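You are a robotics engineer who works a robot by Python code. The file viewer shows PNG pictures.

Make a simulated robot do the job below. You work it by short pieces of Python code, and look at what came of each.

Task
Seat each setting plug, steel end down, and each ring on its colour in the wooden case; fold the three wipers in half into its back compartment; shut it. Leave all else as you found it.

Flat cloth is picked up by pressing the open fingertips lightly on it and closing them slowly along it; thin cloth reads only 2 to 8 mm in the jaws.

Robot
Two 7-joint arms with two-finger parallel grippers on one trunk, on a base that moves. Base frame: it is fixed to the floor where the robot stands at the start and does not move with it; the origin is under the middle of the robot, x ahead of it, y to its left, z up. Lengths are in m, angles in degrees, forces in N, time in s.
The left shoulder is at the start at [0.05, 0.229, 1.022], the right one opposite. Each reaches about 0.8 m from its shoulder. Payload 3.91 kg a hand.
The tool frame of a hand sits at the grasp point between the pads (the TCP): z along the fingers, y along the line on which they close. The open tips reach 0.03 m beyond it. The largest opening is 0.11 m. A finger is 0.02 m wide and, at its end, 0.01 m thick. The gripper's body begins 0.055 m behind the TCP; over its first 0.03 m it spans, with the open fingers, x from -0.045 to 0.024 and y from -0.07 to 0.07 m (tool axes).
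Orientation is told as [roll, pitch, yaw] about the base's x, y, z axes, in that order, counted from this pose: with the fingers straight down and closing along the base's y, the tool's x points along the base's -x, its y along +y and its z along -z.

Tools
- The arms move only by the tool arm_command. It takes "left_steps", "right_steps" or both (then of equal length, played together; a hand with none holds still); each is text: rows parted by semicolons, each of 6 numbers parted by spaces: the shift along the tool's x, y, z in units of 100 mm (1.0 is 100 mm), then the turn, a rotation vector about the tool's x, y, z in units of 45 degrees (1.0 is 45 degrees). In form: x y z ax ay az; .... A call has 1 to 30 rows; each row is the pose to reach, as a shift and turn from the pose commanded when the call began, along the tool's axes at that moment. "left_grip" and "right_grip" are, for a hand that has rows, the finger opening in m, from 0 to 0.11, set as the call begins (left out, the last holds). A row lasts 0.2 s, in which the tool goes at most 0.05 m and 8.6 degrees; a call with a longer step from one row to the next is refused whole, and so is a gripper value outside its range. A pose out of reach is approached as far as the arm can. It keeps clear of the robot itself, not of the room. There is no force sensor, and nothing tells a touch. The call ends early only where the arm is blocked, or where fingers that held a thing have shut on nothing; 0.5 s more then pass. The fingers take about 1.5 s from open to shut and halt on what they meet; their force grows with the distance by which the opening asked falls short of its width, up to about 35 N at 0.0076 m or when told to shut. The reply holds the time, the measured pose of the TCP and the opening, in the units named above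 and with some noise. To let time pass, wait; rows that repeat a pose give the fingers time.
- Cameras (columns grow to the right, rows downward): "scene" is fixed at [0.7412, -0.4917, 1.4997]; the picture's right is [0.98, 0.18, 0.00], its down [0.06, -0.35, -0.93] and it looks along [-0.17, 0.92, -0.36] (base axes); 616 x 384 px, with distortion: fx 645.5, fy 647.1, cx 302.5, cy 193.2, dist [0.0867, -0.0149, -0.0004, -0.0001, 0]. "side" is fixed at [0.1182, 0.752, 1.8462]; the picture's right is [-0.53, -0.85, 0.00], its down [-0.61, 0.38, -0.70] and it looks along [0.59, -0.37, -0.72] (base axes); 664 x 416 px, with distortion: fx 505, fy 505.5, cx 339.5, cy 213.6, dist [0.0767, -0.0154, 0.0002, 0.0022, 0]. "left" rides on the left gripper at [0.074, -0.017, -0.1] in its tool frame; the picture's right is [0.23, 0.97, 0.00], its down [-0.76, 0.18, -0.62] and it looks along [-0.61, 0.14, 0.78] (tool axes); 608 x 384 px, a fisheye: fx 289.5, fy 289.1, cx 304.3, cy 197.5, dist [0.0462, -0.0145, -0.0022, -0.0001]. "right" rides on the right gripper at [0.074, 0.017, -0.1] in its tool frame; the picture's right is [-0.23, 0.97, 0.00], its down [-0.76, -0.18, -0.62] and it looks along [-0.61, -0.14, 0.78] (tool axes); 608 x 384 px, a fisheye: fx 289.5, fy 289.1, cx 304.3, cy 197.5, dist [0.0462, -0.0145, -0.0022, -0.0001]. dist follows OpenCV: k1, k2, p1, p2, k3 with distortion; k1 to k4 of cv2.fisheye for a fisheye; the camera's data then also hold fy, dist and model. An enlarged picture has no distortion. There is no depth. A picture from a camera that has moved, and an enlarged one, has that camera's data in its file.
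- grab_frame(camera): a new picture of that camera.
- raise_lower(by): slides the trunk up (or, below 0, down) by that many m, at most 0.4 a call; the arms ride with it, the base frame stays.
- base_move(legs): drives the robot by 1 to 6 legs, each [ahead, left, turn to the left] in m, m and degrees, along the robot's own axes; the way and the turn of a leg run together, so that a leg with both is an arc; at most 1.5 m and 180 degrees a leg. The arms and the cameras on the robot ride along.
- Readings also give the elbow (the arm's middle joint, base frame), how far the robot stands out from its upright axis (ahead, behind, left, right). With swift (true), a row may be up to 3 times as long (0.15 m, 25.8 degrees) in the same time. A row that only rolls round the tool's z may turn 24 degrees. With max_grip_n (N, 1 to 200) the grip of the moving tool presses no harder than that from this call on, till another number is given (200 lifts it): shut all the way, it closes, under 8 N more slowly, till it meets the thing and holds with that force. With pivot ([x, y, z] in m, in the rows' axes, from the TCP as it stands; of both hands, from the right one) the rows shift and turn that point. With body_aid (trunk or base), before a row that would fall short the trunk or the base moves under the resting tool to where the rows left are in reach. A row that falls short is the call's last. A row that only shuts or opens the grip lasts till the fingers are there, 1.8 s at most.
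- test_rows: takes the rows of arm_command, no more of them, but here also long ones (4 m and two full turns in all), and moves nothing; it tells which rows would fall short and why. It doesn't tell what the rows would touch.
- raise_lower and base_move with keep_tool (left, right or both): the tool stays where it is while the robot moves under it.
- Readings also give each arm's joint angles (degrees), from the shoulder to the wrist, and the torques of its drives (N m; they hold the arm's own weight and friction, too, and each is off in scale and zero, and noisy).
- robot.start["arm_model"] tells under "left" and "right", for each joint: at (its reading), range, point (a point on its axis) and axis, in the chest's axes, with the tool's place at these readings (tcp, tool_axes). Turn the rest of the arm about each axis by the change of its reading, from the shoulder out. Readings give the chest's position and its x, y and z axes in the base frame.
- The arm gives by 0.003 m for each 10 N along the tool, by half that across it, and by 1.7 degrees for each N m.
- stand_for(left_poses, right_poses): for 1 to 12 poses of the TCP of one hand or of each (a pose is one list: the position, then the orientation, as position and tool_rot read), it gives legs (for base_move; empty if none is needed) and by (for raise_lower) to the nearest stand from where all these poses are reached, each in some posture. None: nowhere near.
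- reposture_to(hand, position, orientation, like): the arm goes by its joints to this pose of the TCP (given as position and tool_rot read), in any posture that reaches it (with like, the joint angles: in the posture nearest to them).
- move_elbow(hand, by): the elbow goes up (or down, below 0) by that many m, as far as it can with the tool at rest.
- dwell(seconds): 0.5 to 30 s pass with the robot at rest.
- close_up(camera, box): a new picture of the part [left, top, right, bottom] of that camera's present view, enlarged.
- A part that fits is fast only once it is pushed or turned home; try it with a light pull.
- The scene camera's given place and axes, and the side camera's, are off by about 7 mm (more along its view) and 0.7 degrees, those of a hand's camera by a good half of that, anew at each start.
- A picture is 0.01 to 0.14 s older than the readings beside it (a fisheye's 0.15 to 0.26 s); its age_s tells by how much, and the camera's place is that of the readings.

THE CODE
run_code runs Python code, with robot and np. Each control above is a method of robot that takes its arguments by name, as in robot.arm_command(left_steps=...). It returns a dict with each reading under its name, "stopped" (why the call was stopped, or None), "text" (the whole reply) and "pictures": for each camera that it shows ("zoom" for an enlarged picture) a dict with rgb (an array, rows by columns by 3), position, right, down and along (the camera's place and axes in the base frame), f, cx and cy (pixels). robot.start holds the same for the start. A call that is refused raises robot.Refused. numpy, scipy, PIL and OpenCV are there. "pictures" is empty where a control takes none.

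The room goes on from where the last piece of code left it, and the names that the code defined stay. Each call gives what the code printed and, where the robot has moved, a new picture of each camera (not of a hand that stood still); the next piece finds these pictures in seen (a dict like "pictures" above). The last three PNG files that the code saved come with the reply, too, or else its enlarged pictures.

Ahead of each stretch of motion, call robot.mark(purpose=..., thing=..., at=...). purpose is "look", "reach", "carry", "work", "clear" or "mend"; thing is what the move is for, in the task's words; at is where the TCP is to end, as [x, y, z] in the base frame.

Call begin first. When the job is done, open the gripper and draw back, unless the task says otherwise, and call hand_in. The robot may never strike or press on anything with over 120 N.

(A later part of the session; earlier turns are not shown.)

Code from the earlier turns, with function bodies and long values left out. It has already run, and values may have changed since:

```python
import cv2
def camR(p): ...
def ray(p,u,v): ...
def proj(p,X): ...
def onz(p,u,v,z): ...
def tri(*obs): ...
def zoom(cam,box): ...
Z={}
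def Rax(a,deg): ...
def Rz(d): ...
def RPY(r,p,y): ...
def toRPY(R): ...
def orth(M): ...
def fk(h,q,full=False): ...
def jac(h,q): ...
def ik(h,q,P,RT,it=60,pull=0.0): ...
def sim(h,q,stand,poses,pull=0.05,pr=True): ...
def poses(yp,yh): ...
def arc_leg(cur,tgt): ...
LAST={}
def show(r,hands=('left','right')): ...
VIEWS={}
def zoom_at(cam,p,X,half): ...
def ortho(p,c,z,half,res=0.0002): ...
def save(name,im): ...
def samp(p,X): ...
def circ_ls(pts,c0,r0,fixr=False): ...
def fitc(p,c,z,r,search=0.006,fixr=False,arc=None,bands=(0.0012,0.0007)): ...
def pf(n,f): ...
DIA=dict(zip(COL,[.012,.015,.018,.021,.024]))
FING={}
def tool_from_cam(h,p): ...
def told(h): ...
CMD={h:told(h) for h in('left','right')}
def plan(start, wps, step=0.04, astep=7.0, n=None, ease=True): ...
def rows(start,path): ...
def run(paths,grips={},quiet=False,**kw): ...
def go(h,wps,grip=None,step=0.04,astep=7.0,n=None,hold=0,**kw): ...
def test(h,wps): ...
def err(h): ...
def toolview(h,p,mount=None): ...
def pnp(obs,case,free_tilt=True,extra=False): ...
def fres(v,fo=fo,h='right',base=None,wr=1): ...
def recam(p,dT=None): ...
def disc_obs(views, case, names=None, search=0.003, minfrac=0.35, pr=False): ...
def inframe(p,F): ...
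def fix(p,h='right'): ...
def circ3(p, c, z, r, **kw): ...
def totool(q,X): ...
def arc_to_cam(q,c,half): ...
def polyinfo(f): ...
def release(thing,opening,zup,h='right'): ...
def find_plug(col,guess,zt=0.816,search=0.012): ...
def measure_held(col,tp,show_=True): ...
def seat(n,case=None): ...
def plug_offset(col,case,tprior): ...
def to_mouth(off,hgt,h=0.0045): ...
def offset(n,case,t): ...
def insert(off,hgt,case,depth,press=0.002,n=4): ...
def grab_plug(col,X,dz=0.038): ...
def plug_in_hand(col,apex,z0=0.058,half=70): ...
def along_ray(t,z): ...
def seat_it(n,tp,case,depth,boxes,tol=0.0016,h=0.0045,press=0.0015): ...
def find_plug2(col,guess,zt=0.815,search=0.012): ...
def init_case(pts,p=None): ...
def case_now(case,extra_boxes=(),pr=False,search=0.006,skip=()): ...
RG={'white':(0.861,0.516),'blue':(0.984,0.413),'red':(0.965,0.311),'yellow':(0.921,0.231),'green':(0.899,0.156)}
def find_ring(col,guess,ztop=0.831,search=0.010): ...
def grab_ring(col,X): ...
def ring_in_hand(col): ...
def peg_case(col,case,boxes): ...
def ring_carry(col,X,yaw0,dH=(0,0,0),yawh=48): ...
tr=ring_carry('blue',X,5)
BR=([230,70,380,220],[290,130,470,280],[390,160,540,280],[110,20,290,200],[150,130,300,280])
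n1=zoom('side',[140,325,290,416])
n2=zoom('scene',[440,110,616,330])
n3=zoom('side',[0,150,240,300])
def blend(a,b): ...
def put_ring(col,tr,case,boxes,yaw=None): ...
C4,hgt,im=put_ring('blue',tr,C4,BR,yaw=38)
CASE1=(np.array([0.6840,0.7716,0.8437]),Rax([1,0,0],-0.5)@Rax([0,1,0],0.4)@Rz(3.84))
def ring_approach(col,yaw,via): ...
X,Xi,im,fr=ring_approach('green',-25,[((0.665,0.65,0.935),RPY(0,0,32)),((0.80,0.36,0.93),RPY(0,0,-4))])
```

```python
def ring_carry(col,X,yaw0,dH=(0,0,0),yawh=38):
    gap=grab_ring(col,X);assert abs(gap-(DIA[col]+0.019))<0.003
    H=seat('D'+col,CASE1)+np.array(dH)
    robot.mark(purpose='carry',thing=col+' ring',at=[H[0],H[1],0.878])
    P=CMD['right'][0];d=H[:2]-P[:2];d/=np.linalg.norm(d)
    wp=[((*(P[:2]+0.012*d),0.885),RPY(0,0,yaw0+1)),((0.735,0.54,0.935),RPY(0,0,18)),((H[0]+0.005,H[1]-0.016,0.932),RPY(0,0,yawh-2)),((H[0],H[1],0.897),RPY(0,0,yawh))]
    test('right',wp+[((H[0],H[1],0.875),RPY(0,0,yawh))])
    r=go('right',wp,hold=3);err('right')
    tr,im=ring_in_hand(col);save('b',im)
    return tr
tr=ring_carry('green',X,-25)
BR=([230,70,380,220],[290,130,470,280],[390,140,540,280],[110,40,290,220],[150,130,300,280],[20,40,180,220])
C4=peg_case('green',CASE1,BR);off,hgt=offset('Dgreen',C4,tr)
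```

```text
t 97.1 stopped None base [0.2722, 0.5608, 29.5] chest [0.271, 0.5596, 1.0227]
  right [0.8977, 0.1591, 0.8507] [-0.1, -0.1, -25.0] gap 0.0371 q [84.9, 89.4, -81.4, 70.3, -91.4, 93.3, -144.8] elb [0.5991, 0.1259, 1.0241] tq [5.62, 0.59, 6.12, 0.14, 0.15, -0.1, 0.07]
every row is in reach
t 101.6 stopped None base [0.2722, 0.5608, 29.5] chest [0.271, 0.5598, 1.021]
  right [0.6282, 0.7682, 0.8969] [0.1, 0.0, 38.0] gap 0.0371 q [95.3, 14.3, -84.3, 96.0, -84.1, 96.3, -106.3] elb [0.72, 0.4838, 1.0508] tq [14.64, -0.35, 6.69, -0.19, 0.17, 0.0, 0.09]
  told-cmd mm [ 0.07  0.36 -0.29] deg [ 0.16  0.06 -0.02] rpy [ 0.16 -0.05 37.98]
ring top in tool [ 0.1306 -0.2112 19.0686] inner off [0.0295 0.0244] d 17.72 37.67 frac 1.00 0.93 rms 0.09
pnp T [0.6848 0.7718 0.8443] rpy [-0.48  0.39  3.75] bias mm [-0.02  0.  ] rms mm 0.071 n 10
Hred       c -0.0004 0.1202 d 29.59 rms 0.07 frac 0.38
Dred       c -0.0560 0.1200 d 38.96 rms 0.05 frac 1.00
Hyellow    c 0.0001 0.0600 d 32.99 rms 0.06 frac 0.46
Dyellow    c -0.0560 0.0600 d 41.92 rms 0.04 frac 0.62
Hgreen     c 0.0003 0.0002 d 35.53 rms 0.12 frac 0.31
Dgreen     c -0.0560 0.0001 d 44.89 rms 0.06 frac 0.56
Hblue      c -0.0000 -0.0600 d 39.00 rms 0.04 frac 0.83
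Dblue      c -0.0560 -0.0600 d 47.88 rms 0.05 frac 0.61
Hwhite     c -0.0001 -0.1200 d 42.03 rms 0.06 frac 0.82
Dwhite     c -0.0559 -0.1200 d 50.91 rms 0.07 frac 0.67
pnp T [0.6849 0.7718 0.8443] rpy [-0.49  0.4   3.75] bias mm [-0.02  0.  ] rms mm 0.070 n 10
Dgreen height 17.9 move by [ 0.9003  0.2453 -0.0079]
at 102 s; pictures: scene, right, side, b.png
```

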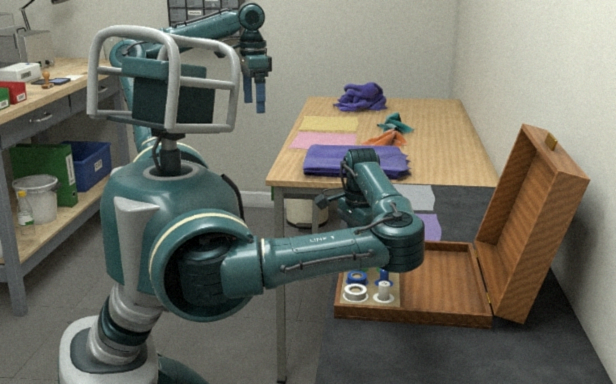

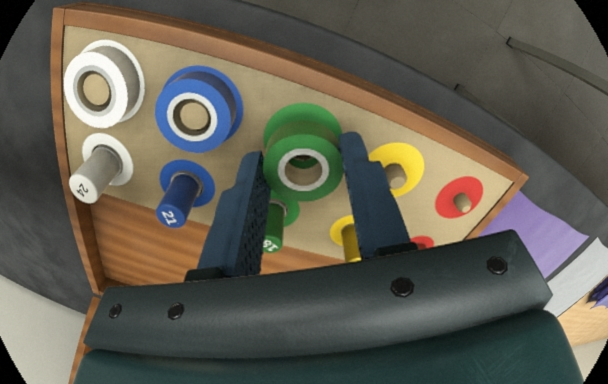

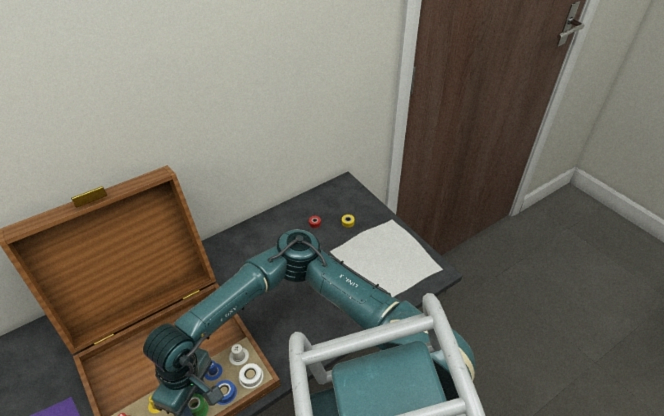

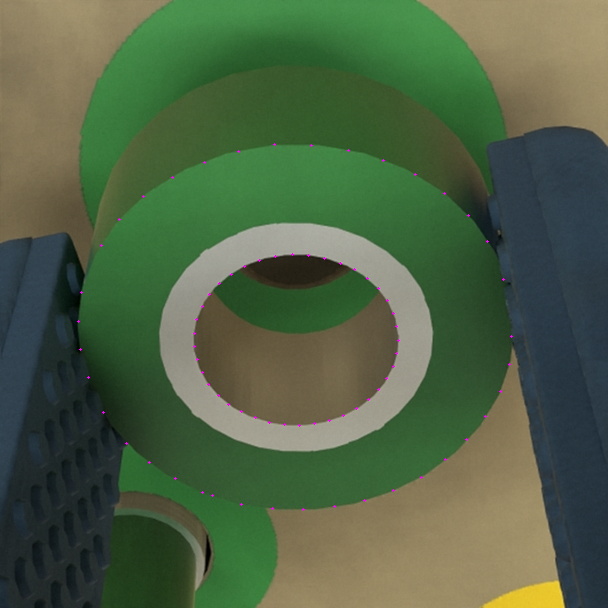

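```python
C4,hgt,im=put_ring('green',tr,C4,BR);save('b',im)
assert abs(hgt)<0.002
release('green ring',0.045,0.92)
RG['yellow']=(0.920,0.233)
X,Xi,im,fr=ring_approach('yellow',-18,[((0.655,0.70,0.935),RPY(0,0,32)),((0.80,0.42,0.93),RPY(0,0,0))]);save('a',im)
```

```text
Dgreen height 17.9 move by [ 0.9003  0.2453 -0.0079]
t 103.1 stopped None base [0.2722, 0.5608, 29.5] chest [0.2708, 0.5598, 1.021]
  right [0.6292, 0.7685, 0.878] [0.1, -0.1, 38.0] gap 0.0371 q [93.5, 14.5, -85.6, 96.5, -86.0, 94.7, -106.4] elb [0.7212, 0.483, 1.041] tq [13.51, -0.99, 6.0, -0.04, 0.08, 0.09, 0.07]
  told-cmd mm [0.25 0.57 0.87] deg [ 0.14  0.03 -0.01] rpy [ 0.13 -0.06 37.99]
pnp T [0.6847 0.7722 0.8442] rpy [-0.57  0.45  3.81] bias mm [-0.01  0.  ] rms mm 0.065 n 9
Dred       c -0.0560 0.1200 d 38.99 rms 0.06 frac 0.98
Hyellow    c 0.0002 0.0597 d 32.42 rms 0.12 frac 0.49
Dyellow    c -0.0560 0.0600 d 41.96 rms 0.05 frac 0.60
Hgreen     c -0.0001 0.0002 d 35.84 rms 0.12 frac 0.49
Dgreen     c -0.0559 0.0001 d 45.10 rms 0.10 frac 0.53
Hblue      c -0.0000 -0.0600 d 39.02 rms 0.03 frac 0.82
Dblue      c -0.0560 -0.0600 d 47.96 rms 0.07 frac 0.66
Hwhite     c -0.0001 -0.1200 d 42.01 rms 0.06 frac 0.80
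Dwhite     c -0.0559 -0.1200 d 50.92 rms 0.07 frac 0.63
pnp T [0.6847 0.7722 0.8442] rpy [-0.57  0.46  3.81] bias mm [-0.01  0.  ] rms mm 0.070 n 9
ring top in tool [ 0.1866 -0.1975 18.9563] inner off [0.0224 0.0244] d 17.73 37.71 frac 1.00 0.94 rms 0.08
Dgreen height -0.6 move by [-0.2655  0.1456  0.0004]
every row is in reach
t 108.4 stopped None base [0.2722, 0.5608, 29.5] chest [0.2712, 0.5595, 1.0234]
  right [0.9204, 0.2332, 0.8777] [0.0, 0.1, -17.9] gap 0.051 q [90.2, 81.3, -81.7, 71.6, -92.6, 98.1, -142.6] elb [0.634, 0.1531, 1.027] tq [8.23, -0.47, 6.15, 0.73, 0.02, 0.05, 0.1]
  told-cmd mm [-0.12  0.4   0.67] deg [0.03 0.1  0.05] rpy [ -0.     0.1  -17.95]
yellow top by outer [0.9196 0.233  0.8328] by inner [0.9196 0.233  0.8328] frac 1.00 1.00 tool [ 0.0371 -0.438  44.9241]
at 108 s; pictures: scene, right, side, b.png, a.png
```

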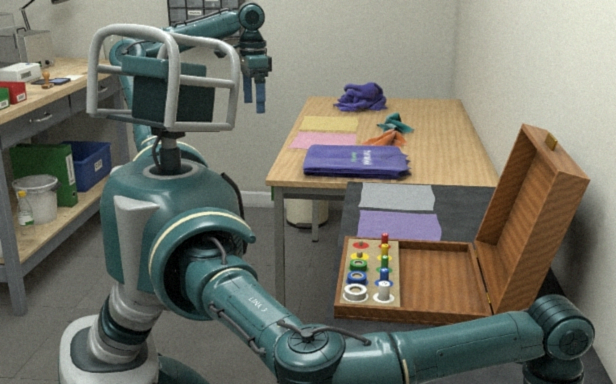

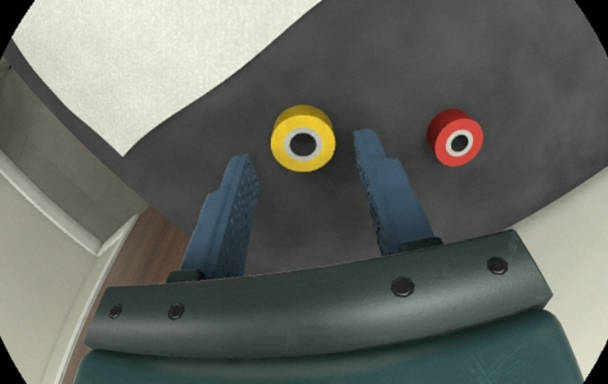

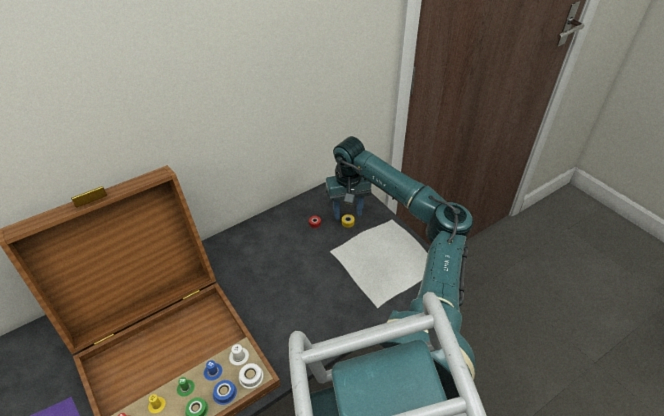

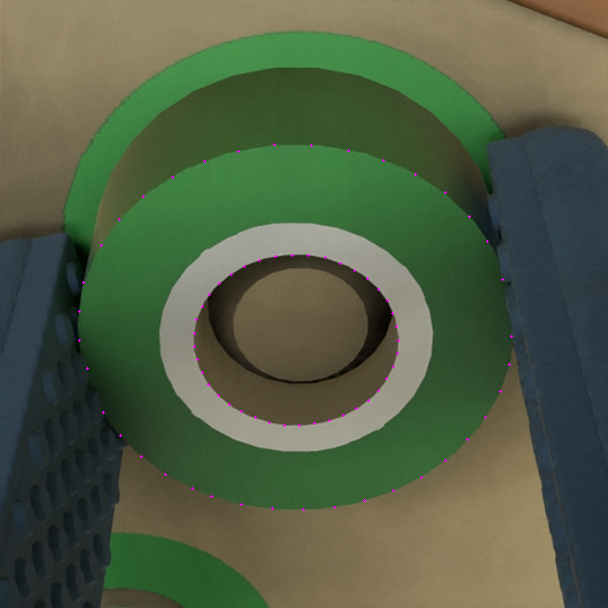

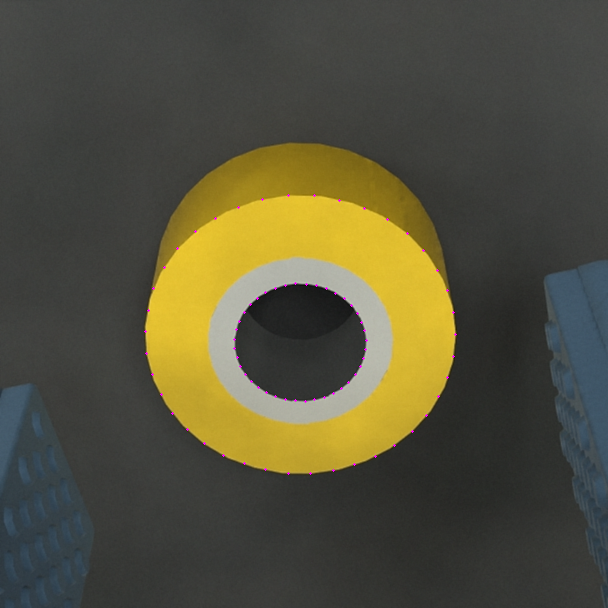

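```python
VIEWS['white_cloth']=[seen['right']]
tr=ring_carry('yellow',X,-18,dH=(0.002,0.001,0))
C4=peg_case('yellow',(CASE1[0]+[0.002,0,0.001],CASE1[1]),BR);off,hgt=offset('Dyellow',C4,tr)
```

```text
t 110.5 stopped None base [0.2722, 0.5608, 29.5] chest [0.2712, 0.5595, 1.0234]
  right [0.9196, 0.233, 0.8517] [-0.1, 0.1, -18.0] gap 0.0337 q [86.9, 81.8, -82.8, 72.3, -91.6, 93.9, -142.3] elb [0.632, 0.151, 1.023] tq [8.24, -0.5, 6.25, 0.43, 0.06, -0.05, 0.06]
every row is in reach
t 115.1 stopped None base [0.2722, 0.5608, 29.5] chest [0.2712, 0.5598, 1.0225]
  right [0.6262, 0.8295, 0.8966] [0.0, 0.1, 38.1] gap 0.0337 q [95.7, 3.1, -85.4, 80.3, -85.1, 95.8, -111.0] elb [0.6949, 0.5392, 1.0551] tq [14.47, 0.0, 6.08, -0.13, 0.0, -0.09, 0.1]
  told-cmd mm [ 0.17  0.79 -0.39] deg [-0.08  0.04  0.08] rpy [-0.03  0.08 38.08]
ring top in tool [-0.4314 -0.1806 19.8532] inner off [0.0156 0.022 ] d 14.65 34.46 frac 1.00 0.90 rms 0.06
pnp T [0.6859 0.7726 0.8451] rpy [-0.42  0.28  3.72] bias mm [-0.02  0.  ] rms mm 0.072 n 10
Hred       c -0.0000 0.1201 d 30.03 rms 0.04 frac 0.42
Dred       c -0.0560 0.1200 d 38.98 rms 0.04 frac 0.69
Hyellow    c 0.0001 0.0602 d 32.72 rms 0.12 frac 0.47
Dyellow    c -0.0561 0.0600 d 41.77 rms 0.07 frac 0.60
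Hgreen     c -0.0001 -0.0000 d 36.03 rms 0.04 frac 0.83
Dgreen     c -0.0561 0.0001 d 44.74 rms 0.07 frac 0.63
Hblue      c -0.0000 -0.0601 d 38.99 rms 0.05 frac 0.82
Dblue      c -0.0560 -0.0600 d 47.92 rms 0.06 frac 0.68
Hwhite     c -0.0000 -0.1200 d 42.01 rms 0.06 frac 0.82
Dwhite     c -0.0559 -0.1200 d 51.02 rms 0.05 frac 0.58
pnp T [0.6859 0.7726 0.8451] rpy [-0.42  0.28  3.72] bias mm [-0.02  0.  ] rms mm 0.071 n 10
Dyellow height 16.8 move by [-0.4695 -0.5785  0.0064]
at 115 s; pictures: scene, right, side, b.png
```

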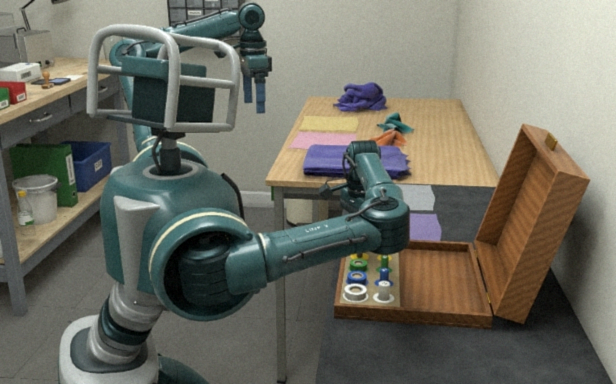

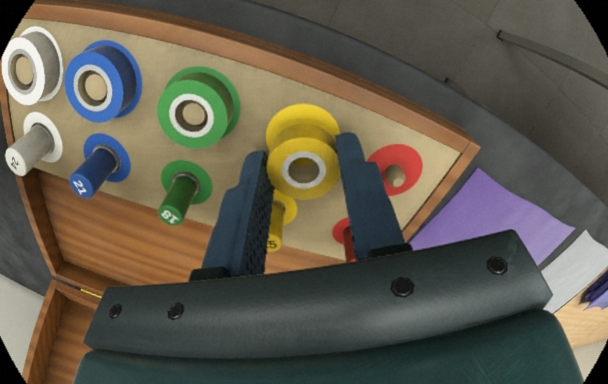

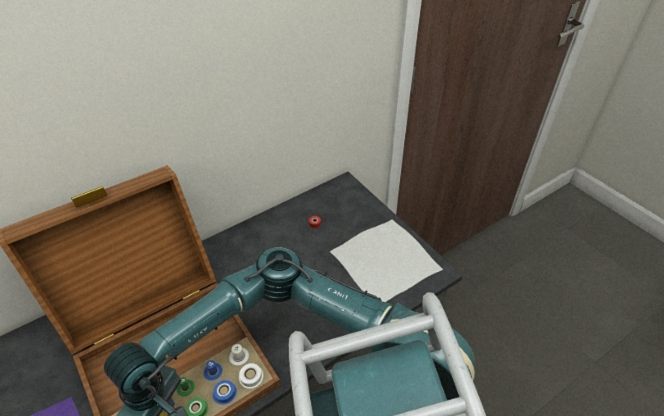

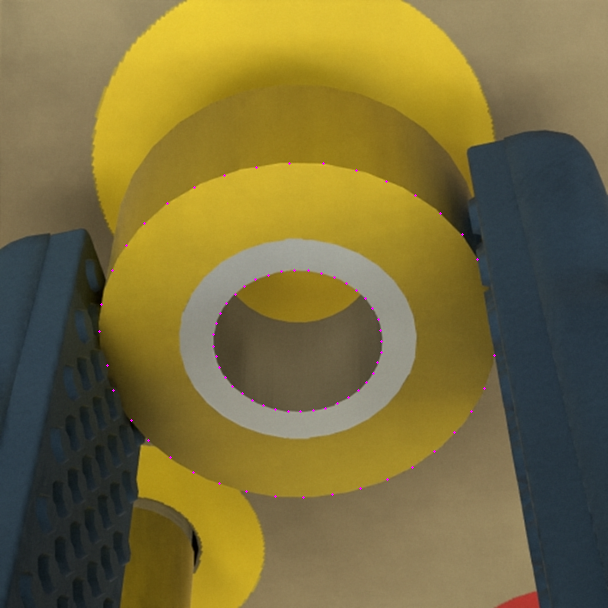

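```python
C4,hgt,im=put_ring('yellow',tr,C4,BR);save('b',im)
assert abs(hgt)<0.002
release('yellow ring',0.042,0.92)
RG['red']=(0.965,0.3125)
X,Xi,im,fr=ring_approach('red',-8,[((0.65,0.76,0.935),RPY(0,0,34)),((0.80,0.47,0.93),RPY(0,0,8))]);save('a',im)
```

```text
Dyellow height 16.8 move by [-0.4695 -0.5785  0.0064]
t 116.5 stopped None base [0.2722, 0.5608, 29.5] chest [0.271, 0.5598, 1.0226]
  right [0.6255, 0.8286, 0.8791] [-0.1, 0.1, 38.1] gap 0.0337 q [94.1, 3.5, -86.6, 81.3, -86.4, 94.3, -110.6] elb [0.6959, 0.538, 1.0461] tq [13.35, -1.03, 5.75, -0.31, 0.08, 0.04, 0.03]
  told-cmd mm [0.08 0.28 0.91] deg [-0.08  0.02  0.05] rpy [-0.05  0.06 38.05]
pnp T [0.6861 0.7725 0.8451] rpy [-0.45  0.31  3.8 ] bias mm [-0.02  0.  ] rms mm 0.071 n 10
Hred       c -0.0001 0.1201 d 30.02 rms 0.06 frac 0.41
Dred       c -0.0560 0.1200 d 38.99 rms 0.05 frac 0.66
Hyellow    c 0.0001 0.0601 d 32.95 rms 0.08 frac 0.49
Dyellow    c -0.0561 0.0599 d 41.74 rms 0.10 frac 0.55
Hgreen     c -0.0001 -0.0000 d 36.03 rms 0.04 frac 0.84
Dgreen     c -0.0560 0.0000 d 44.88 rms 0.06 frac 0.63
Hblue      c -0.0000 -0.0600 d 38.97 rms 0.05 frac 0.82
Dblue      c -0.0560 -0.0600 d 47.89 rms 0.05 frac 0.64
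Hwhite     c -0.0000 -0.1200 d 42.01 rms 0.07 frac 0.82
Dwhite     c -0.0559 -0.1200 d 51.07 rms 0.06 frac 0.48
pnp T [0.6861 0.7725 0.8451] rpy [-0.46  0.32  3.8 ] bias mm [-0.02  0.  ] rms mm 0.068 n 10
ring top in tool [-0.4285 -0.1665 19.8113] inner off [0.0226 0.0151] d 14.65 34.47 frac 1.00 0.92 rms 0.06
Dyellow height -0.6 move by [ 0.1363  0.2746 -0.003 ]
every row is in reach
t 122.1 stopped None base [0.2722, 0.5608, 29.5] chest [0.2712, 0.5598, 1.024]
  right [0.9647, 0.3128, 0.8773] [-0.1, 0.0, -8.0] gap 0.0476 q [90.4, 66.9, -81.6, 61.6, -94.2, 97.9, -148.2] elb [0.6851, 0.2111, 1.028] tq [11.72, -0.96, 5.87, 0.89, 0.06, -0.03, 0.1]
  told-cmd mm [-0.44  0.45  0.31] deg [-0.15  0.05 -0.  ] rpy [-0.15  0.03 -8.  ]
red top by outer [0.9647 0.3124 0.8327] by inner [0.9647 0.3124 0.8328] frac 1.00 1.00 tool [-0.263  -0.4177 44.6017]
at 122 s; pictures: scene, right, side, b.png, a.png
```

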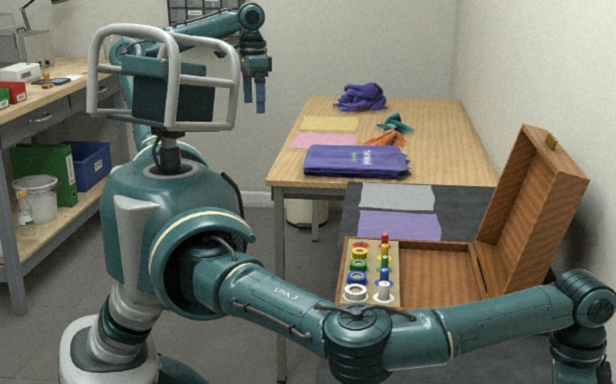

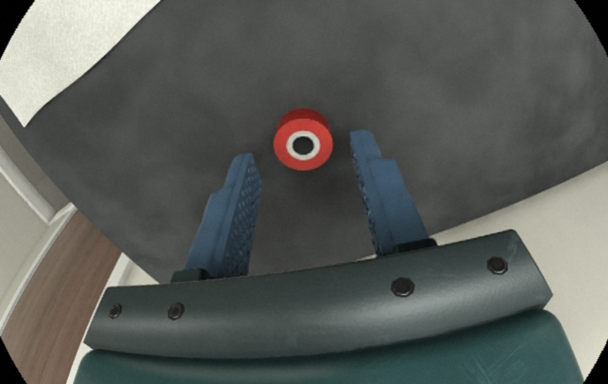

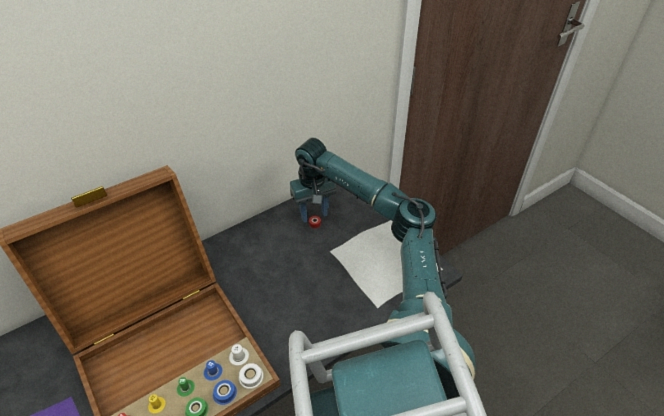

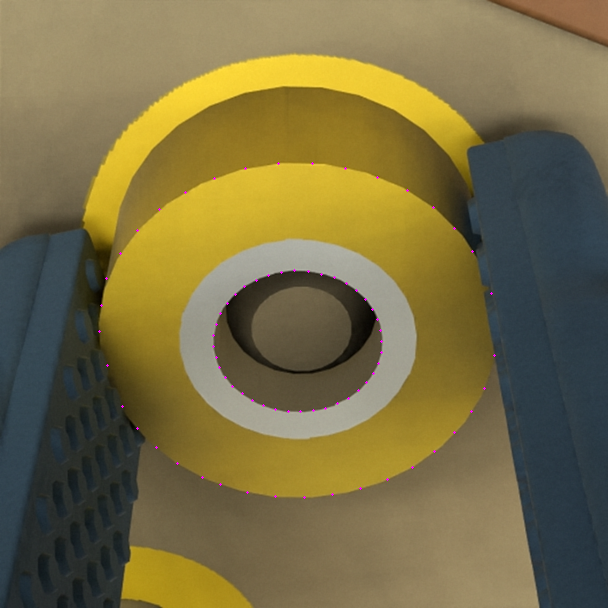

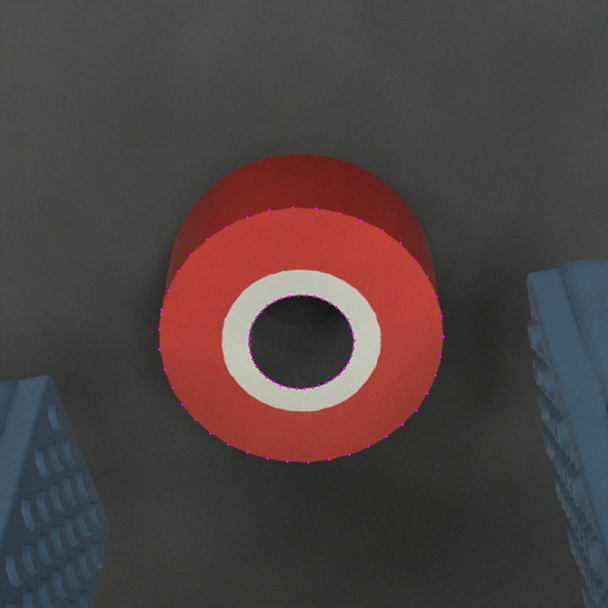

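```python
tr=ring_carry('red',X,-8,dH=(0.0028,0.0005,0))
C4=peg_case('red',(CASE1[0]+[0.003,0.001,0.002],CASE1[1]),BR);off,hgt=offset('Dred',C4,tr)
```

```text
t 124.4 stopped None base [0.2722, 0.5608, 29.5] chest [0.2712, 0.5598, 1.024]
  right [0.965, 0.3126, 0.8511] [-0.1, 0.0, -8.0] gap 0.0306 q [87.2, 67.3, -82.0, 62.2, -93.6, 94.4, -148.0] elb [0.684, 0.21, 1.0199] tq [11.39, 0.12, 5.67, 0.61, 0.07, -0.02, 0.06]
every row is in reach
t 129.1 stopped None base [0.2722, 0.5608, 29.5] chest [0.2712, 0.5599, 1.0238]
  right [0.6231, 0.889, 0.8967] [-0.1, 0.1, 38.1] gap 0.0303 q [95.9, -9.0, -85.9, 61.4, -86.4, 95.7, -117.9] elb [0.6559, 0.592, 1.0562] tq [15.22, -0.11, 5.92, -0.41, 0.14, 0.04, 0.07]
  told-cmd mm [ 0.09  0.52 -0.43] deg [-0.14  0.05  0.07] rpy [-0.08  0.12 38.07]
ring top in tool [-0.6538 -0.1803 19.0331] inner off [0.0145 0.0331] d 11.80 31.73 frac 1.00 0.93 rms 0.07
pnp T [0.6871 0.7738 0.8461] rpy [-0.29  0.15  3.78] bias mm [-0.02  0.  ] rms mm 0.080 n 8
Hred       c -0.0003 0.1203 d 29.70 rms 0.10 frac 0.53
Dred       c -0.0560 0.1200 d 38.93 rms 0.07 frac 0.57
Hyellow    c 0.0000 0.0600 d 32.99 rms 0.05 frac 0.82
Dyellow    c -0.0560 0.0600 d 41.81 rms 0.05 frac 0.64
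Hgreen     c -0.0001 -0.0000 d 36.00 rms 0.05 frac 0.84
Dgreen     c -0.0560 0.0001 d 44.89 rms 0.07 frac 0.70
Hblue      c -0.0000 -0.0600 d 38.98 rms 0.05 frac 0.82
Dblue      c -0.0560 -0.0600 d 47.89 rms 0.04 frac 0.66
pnp T [0.6871 0.7738 0.846 ] rpy [-0.31  0.16  3.77] bias mm [-0.02  0.  ] rms mm 0.069 n 8
Dred height 17.0 move by [-0.2329  1.1247 -0.0057]
at 129 s; pictures: scene, right, side, b.png
```

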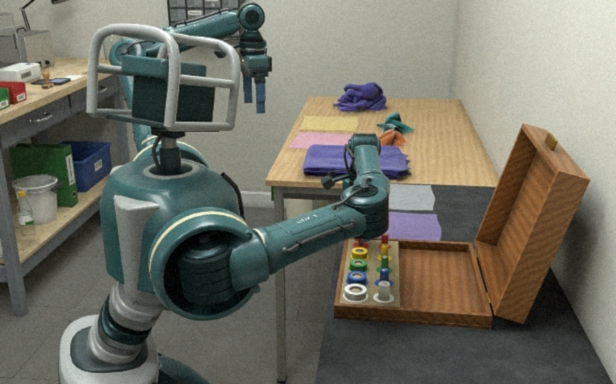

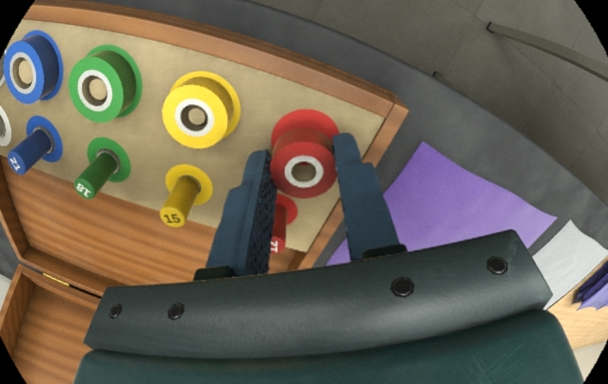

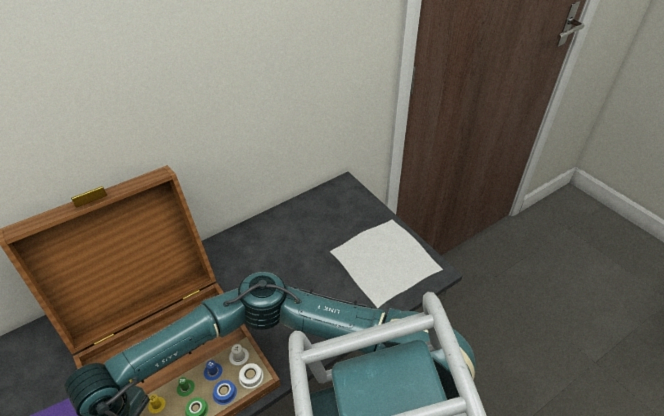

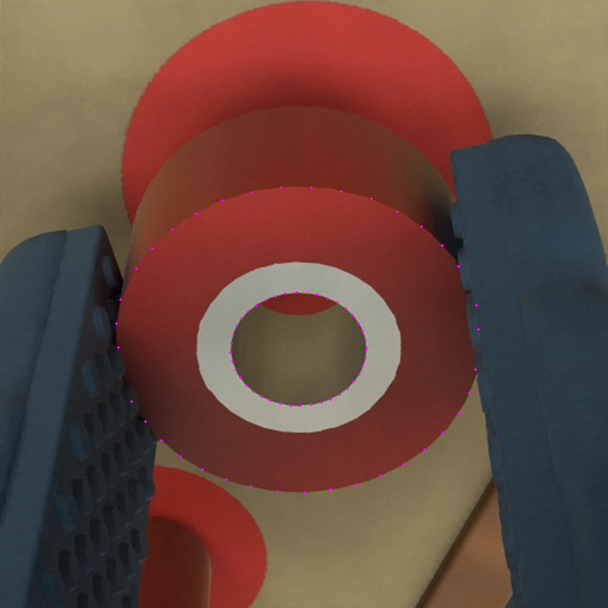

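```python
C4,hgt,im=put_ring('red',tr,C4,BR);save('b',im)
assert abs(hgt)<0.002
P,R=CMD['right'];up=P+[0.01,0,0];up[2]=0.96
robot.mark(purpose='clear',thing='red ring',at=[float(x) for x in up])
r=run({'right':[(P,R)]+plan((P,R),[(P+[0,0,0.035],R),(up,R)],step=0.035)+[(up,R)]*2},{'right':0.038})
```

```text
Dred height 17.0 move by [-0.2329  1.1247 -0.0057]
t 130.6 stopped None base [0.2722, 0.5608, 29.5] chest [0.271, 0.5598, 1.0238]
  right [0.6224, 0.8896, 0.8789] [-0.1, 0.1, 38.1] gap 0.0303 q [94.2, -9.0, -87.1, 61.8, -87.4, 94.1, -117.7] elb [0.6571, 0.592, 1.047] tq [14.0, -0.61, 5.27, 0.01, 0.04, -0.01, 0.08]
  told-cmd mm [-0.04  0.47  0.87] deg [-0.1   0.05  0.08] rpy [-0.05  0.1  38.08]
pnp T [0.6874 0.7735 0.8462] rpy [-0.3   0.14  3.82] bias mm [-0.02  0.  ] rms mm 0.081 n 8
Hred       c 0.0000 0.1200 d 30.37 rms 0.08 frac 0.47
Dred       c -0.0562 0.1199 d 38.52 rms 0.11 frac 0.53
Hyellow    c 0.0001 0.0600 d 32.99 rms 0.05 frac 0.84
Dyellow    c -0.0560 0.0600 d 41.84 rms 0.06 frac 0.64
Hgreen     c -0.0001 -0.0000 d 36.00 rms 0.05 frac 0.84
Dgreen     c -0.0560 0.0001 d 44.88 rms 0.05 frac 0.68
Hblue      c -0.0000 -0.0600 d 38.98 rms 0.04 frac 0.83
Dblue      c -0.0559 -0.0599 d 47.88 rms 0.04 frac 0.49
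pnp T [0.6874 0.7735 0.8462] rpy [-0.29  0.13  3.82] bias mm [-0.02  0.  ] rms mm 0.068 n 8
ring top in tool [-0.4382 -0.1389 18.7293] inner off [0.0092 0.0342] d 11.81 31.82 frac 1.00 0.94 rms 0.08
Dred height -0.5 move by [ 0.5222 -0.2107  0.0001]
t 132.5 stopped None base [0.2722, 0.5608, 29.5] chest [0.2711, 0.5598, 1.0238]
  right [0.632, 0.8896, 0.9595] [-0.1, 0.0, 38.0] gap 0.0384 q [102.1, -10.6, -82.4, 55.0, -83.3, 101.2, -121.5] elb [0.6449, 0.5958, 1.0891] tq [15.3, 0.78, 5.4, -0.41, 0.1, 0.03, 0.07]
at 133 s; pictures: scene, right, side, b.png
```

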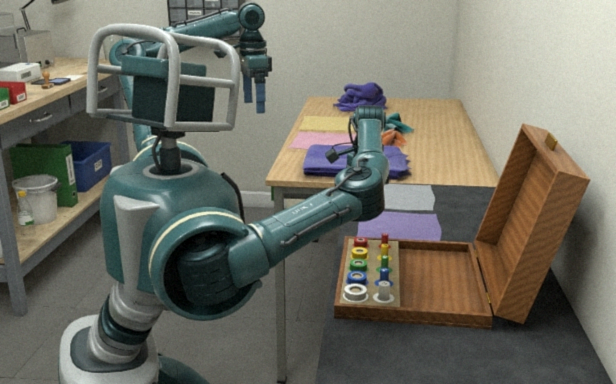

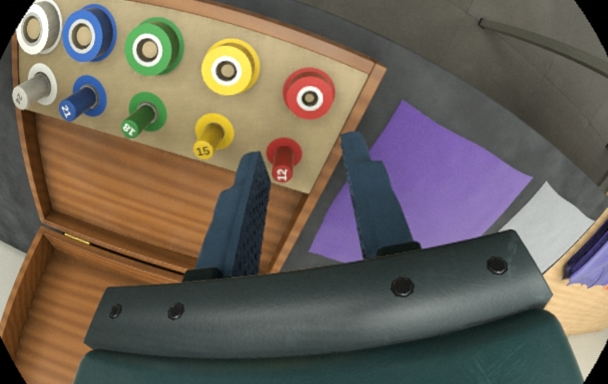

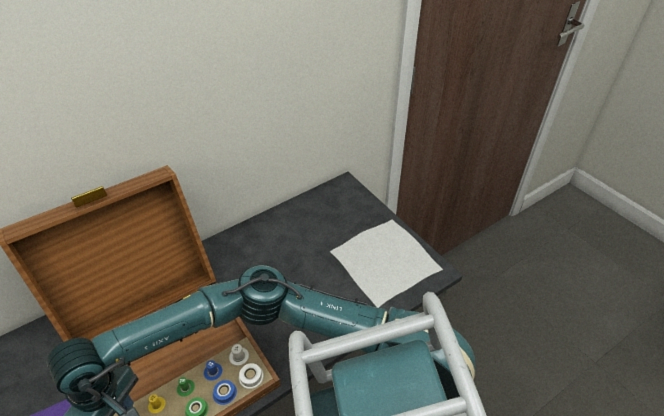

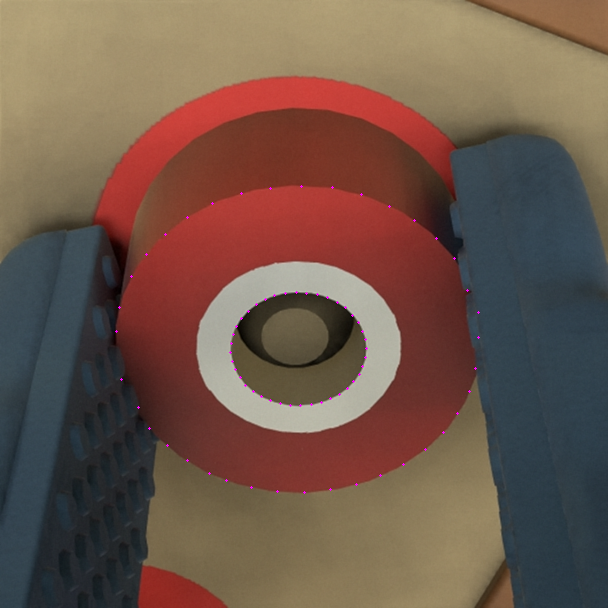

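```python
def grid(im,c,half,res,step=0.05):
    im=np.ascontiguousarray(im);hx,hy=half
    for x in np.arange(np.ceil((c[0]-hx)/step)*step,c[0]+hx,step):
        r_=int(round((c[0]+hx-x)/res));cv2.line(im,(0,r_),(im.shape[1],r_),(0,255,255),1);cv2.putText(im,'%.2f'%x,(2,r_-2),0,0.4,(255,255,0),1)
    for y in np.arange(np.ceil((c[1]-hy)/step)*step,c[1]+hy,step):
        k=int(round((c[1]+hy-y)/res));cv2.line(im,(k,0),(k,im.shape[0]),(0,255,255),1);cv2.putText(im,'%.2f'%y,(k+2,12),0,0.4,(255,255,0),1)
    return im
def omap(p,c,z,half,res=0.001,step=0.05): return grid(ortho(p,c,z,half,res),c,half,res,step)
z1=zoom('right',[290,80,608,290])
save('a',omap(fix(seen['right']),(0.72,1.12),0.819,(0.25,0.45),0.0008))
save('b',omap(fix(VIEWS['over'][-1]),(0.76,0.78),0.846,(0.2,0.25),0.0005))
save('c',omap(robot.start['pictures']['scene'],(0.6,1.45),0.817,(0.5,0.55),0.001,0.1))
a=Z['sc_case'];b=Z['sd1']
print('floor corner back left',tri((Z['sc0'],355,149),(b,184,269)))
print('floor corner back right',onz(b,490,103,0.825),'foam edge',tri((a,361,52),(b,237,390)),onz(b,562,205,0.845))
sc=robot.start['pictures']['scene']
print('wood table leg foot',onz(sc,282,383,0),onz(robot.start['pictures']['left'],512,93,0))
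o,d=ray(sc,267,180)
for z in (0.75,0.78,0.8,0.82): print(z,onz(sc,267,180,z),onz(sc,305,174,z),onz(sc,410,177,z))
```

```text
floor corner back left (array([0.8752, 0.9431, 0.8184]), [3.3, 3.3])
floor corner back right [0.8927 0.6273 0.825 ] foam edge (array([0.7142, 0.9247, 0.8442]), [0.4, 0.4]) [0.7311 0.6163 0.845 ]
wood table leg foot [0.3105 1.4453 0.    ] [0.2813 1.479  0.    ]
0.75 [0.2441 1.5468 0.75  ] [0.3618 1.6322 0.75  ] [0.7271 1.6662 0.75  ]
0.78 [0.264  1.4652 0.78  ] [0.377  1.5472 0.78  ] [0.7276 1.5798 0.78  ]
0.8 [0.2772 1.4108 0.8   ] [0.3871 1.4906 0.8   ] [0.728  1.5223 0.8   ]
0.82 [0.2905 1.3565 0.82  ] [0.3972 1.4339 0.82  ] [0.7284 1.4647 0.82  ]
at 133 s; pictures: a.png, b.png, c.png
```

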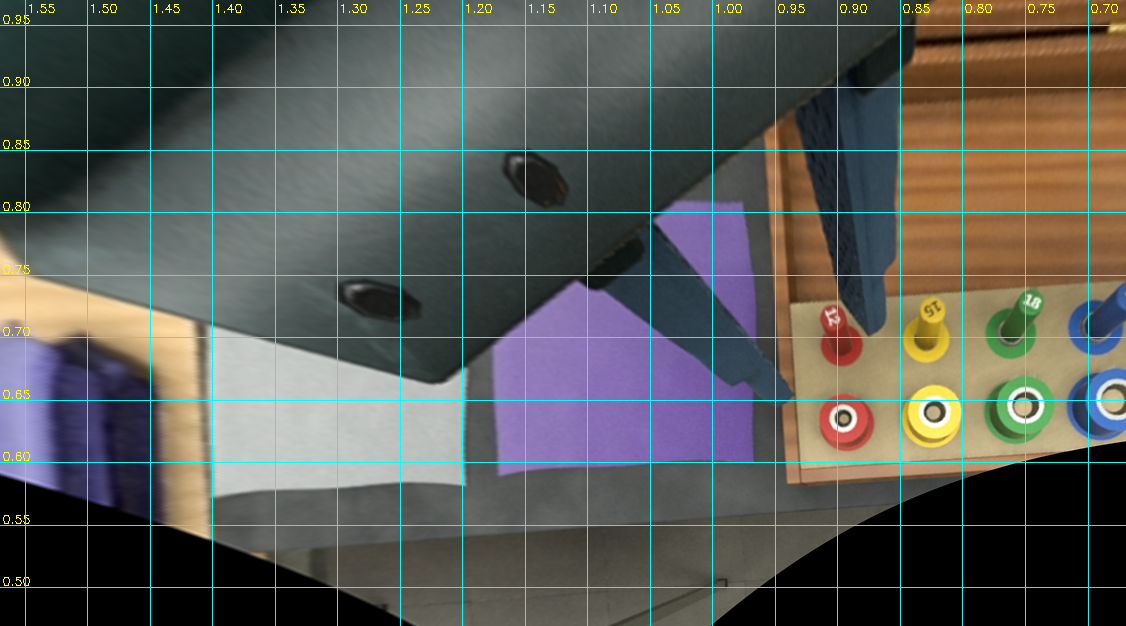

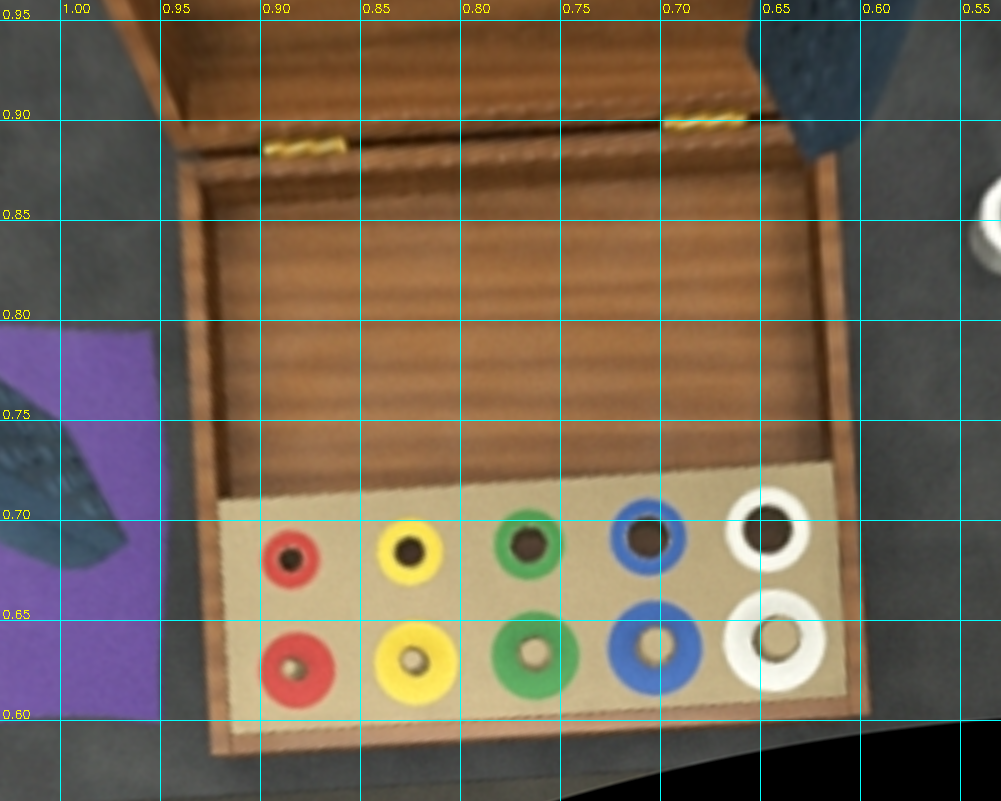

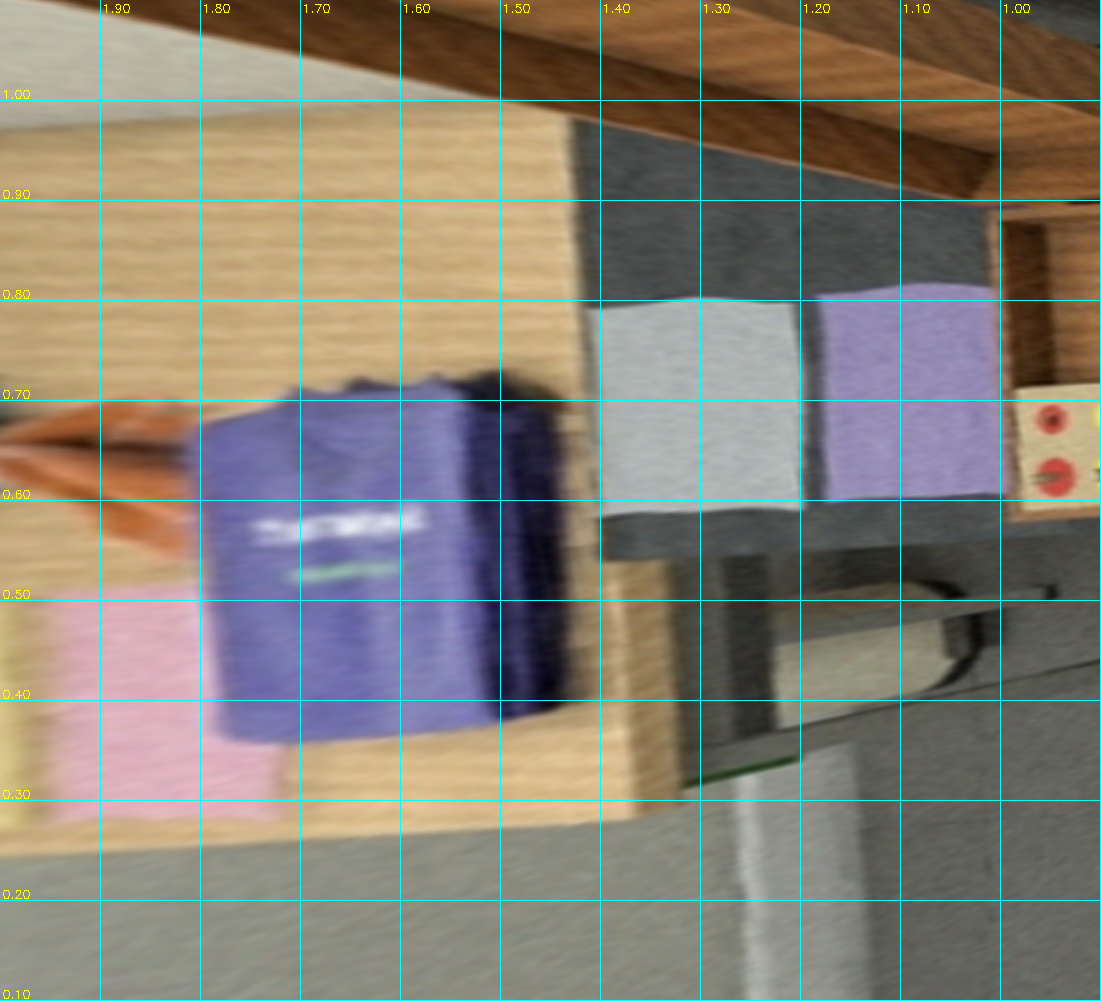

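```python
FING['L110']=[zoom('left',[140,105,240,205]),zoom('left',[380,150,480,250])]
save('a',np.hstack([f['rgb'] for f in FING['L110']]))
pl=FING['L110'][0]
r=robot.test_rows(left_steps='0 0 0 0 0 0');print(r.keys())
qR=LAST['right_joint angles'];qL=LAST['left_joint angles']
def pair(c,ang,s=0.16,tilt=0,z=None):
    # both TCP poses; c = point midway between the fingertips' ends, ang = heading of the closing line, tilt = fingers lean to point away from the robot
    R=Rz(ang)@Rax([0,1,0],-tilt)@RPY(0,0,-90);y=Rz(ang)[:,1];c=np.array(c,float)-R[:,2]*0.03
    return {'left':(c+y*s/2,R),'right':(c-y*s/2,R)}
print(pair((0.8,0.8,0.83),0,tilt=25))
for h,q in(('right',qR),('left',qL)):
    print(h)
    q=sim(h,q,(0.27,0.30,2,1.02),[('hov',*pair((0.757,0.219,0.87),2)[h]),('pin',*pair((0.757,0.219,0.815),2)[h]),('up',*pair((0.757,0.219,0.975),2)[h])],pull=0.02)
    q=sim(h,q,(0.31,0.86,3.8,1.02),[('back',*pair((0.87,0.785,0.92),3.8,tilt=10)[h]),('lay',*pair((0.77,0.78,0.83),3.8,tilt=22)[h]),('up',*pair((0.75,0.85,0.92),3.8)[h]),('purp',*pair((0.699,1.075,0.815),3)[h]),('up',*pair((0.72,1.05,0.97),3)[h])],pull=0.02)
    q=sim(h,q,(0.25,1.06,12,1.02),[('grey',*pair((0.682,1.304,0.815),2.5)[h]),('up',*pair((0.70,1.26,0.97),8)[h])],pull=0.02)
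```

```text
dict_keys(['stopped', 'text', 'every row is in reach', 'pictures'])
{'left': (array([0.7873, 0.88  , 0.8572]), array([[-0.    ,  0.9063,  0.4226],
       [ 1.    ,  0.    ,  0.    ],
       [-0.    ,  0.4226, -0.9063]])), 'right': (array([0.7873, 0.72  , 0.8572]), array([[-0.    ,  0.9063,  0.4226],
       [ 1.    ,  0.    ,  0.    ],
       [-0.    ,  0.4226, -0.9063]]))}
right
hov      [101.  40. -93.  95. -81.  93. -35.] err 0.000 0.0 elbow [ 0.58 -0.1   1.07]
pin      [ 97.  40. -96.  96. -85.  87. -34.] err 0.000 0.0 elbow [ 0.58 -0.1   1.05]
up       [112.  36. -90.  87. -73. 104. -37.] err 0.000 0.0 elbow [ 0.58 -0.09  1.12]
back     [107.  37. -94.  84. -85.  91. -43.] err 0.000 0.0 elbow [0.64 0.48 1.09]
lay      [ 102.   53. -101.  124. -106.   78.  -17.] err 0.000 0.0 elbow [0.59 0.41 1.06]
up       [109.  34. -93. 100. -73.  95. -23.] err 0.000 0.0 elbow [0.64 0.49 1.11]
purp     [100.  -4. -98.  82. -79.  82.  -5.] err 0.000 0.0 elbow [0.68 0.7  1.07]
up       [114.  -1. -89.  73. -67.  97. -13.] err 0.000 0.0 elbow [0.66 0.68 1.14]
grey     [ 100.    0. -101.   75.  -78.   82.   -7.] err 0.000 0.0 elbow [0.64 0.93 1.07]
up       [113.   6. -93.  70. -68.  98. -21.] err 0.000 0.0 elbow [0.63 0.9  1.14]
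left
hov      [-66. 147.  76.  86. 110. -81. -19.] err 0.165 22.1 elbow [0.56 0.69 1.13]
pin      [-66. 147.  70.  89. 108. -74. -18.] err 0.175 23.2 elbow [0.56 0.69 1.12]
up       [-65. 147.  86.  79. 114. -95. -21.] err 0.170 22.7 elbow [0.55 0.69 1.13]
back     [-66. 147.  80.  77. 102. -84. -22.] err 0.210 25.3 elbow [0.58 1.26 1.13]
lay      [-66. 147.  74. 110.  81. -74.  10.] err 0.155 21.9 elbow [0.58 1.26 1.12]
up       [-66. 147.  83.  95. 111. -90. -18.] err 0.076 11.5 elbow [0.58 1.26 1.13]
purp     [-62. 120.  59. 116. 100. -79. -39.] err 0.000 0.0 elbow [0.48 1.36 1.09]
up       [-47. 130.  65. 103. 118. -94. -42.] err 0.000 0.0 elbow [0.49 1.33 1.16]
grey     [-64. 138.  56.  96. 108. -73. -53.] err 0.000 0.0 elbow [0.43 1.53 1.12]
up       [-51. 147.  63.  87. 122. -89. -49.] err 0.000 0.0 elbow [0.43 1.49 1.18]
at 133 s; pictures: scene, side, a.png
```

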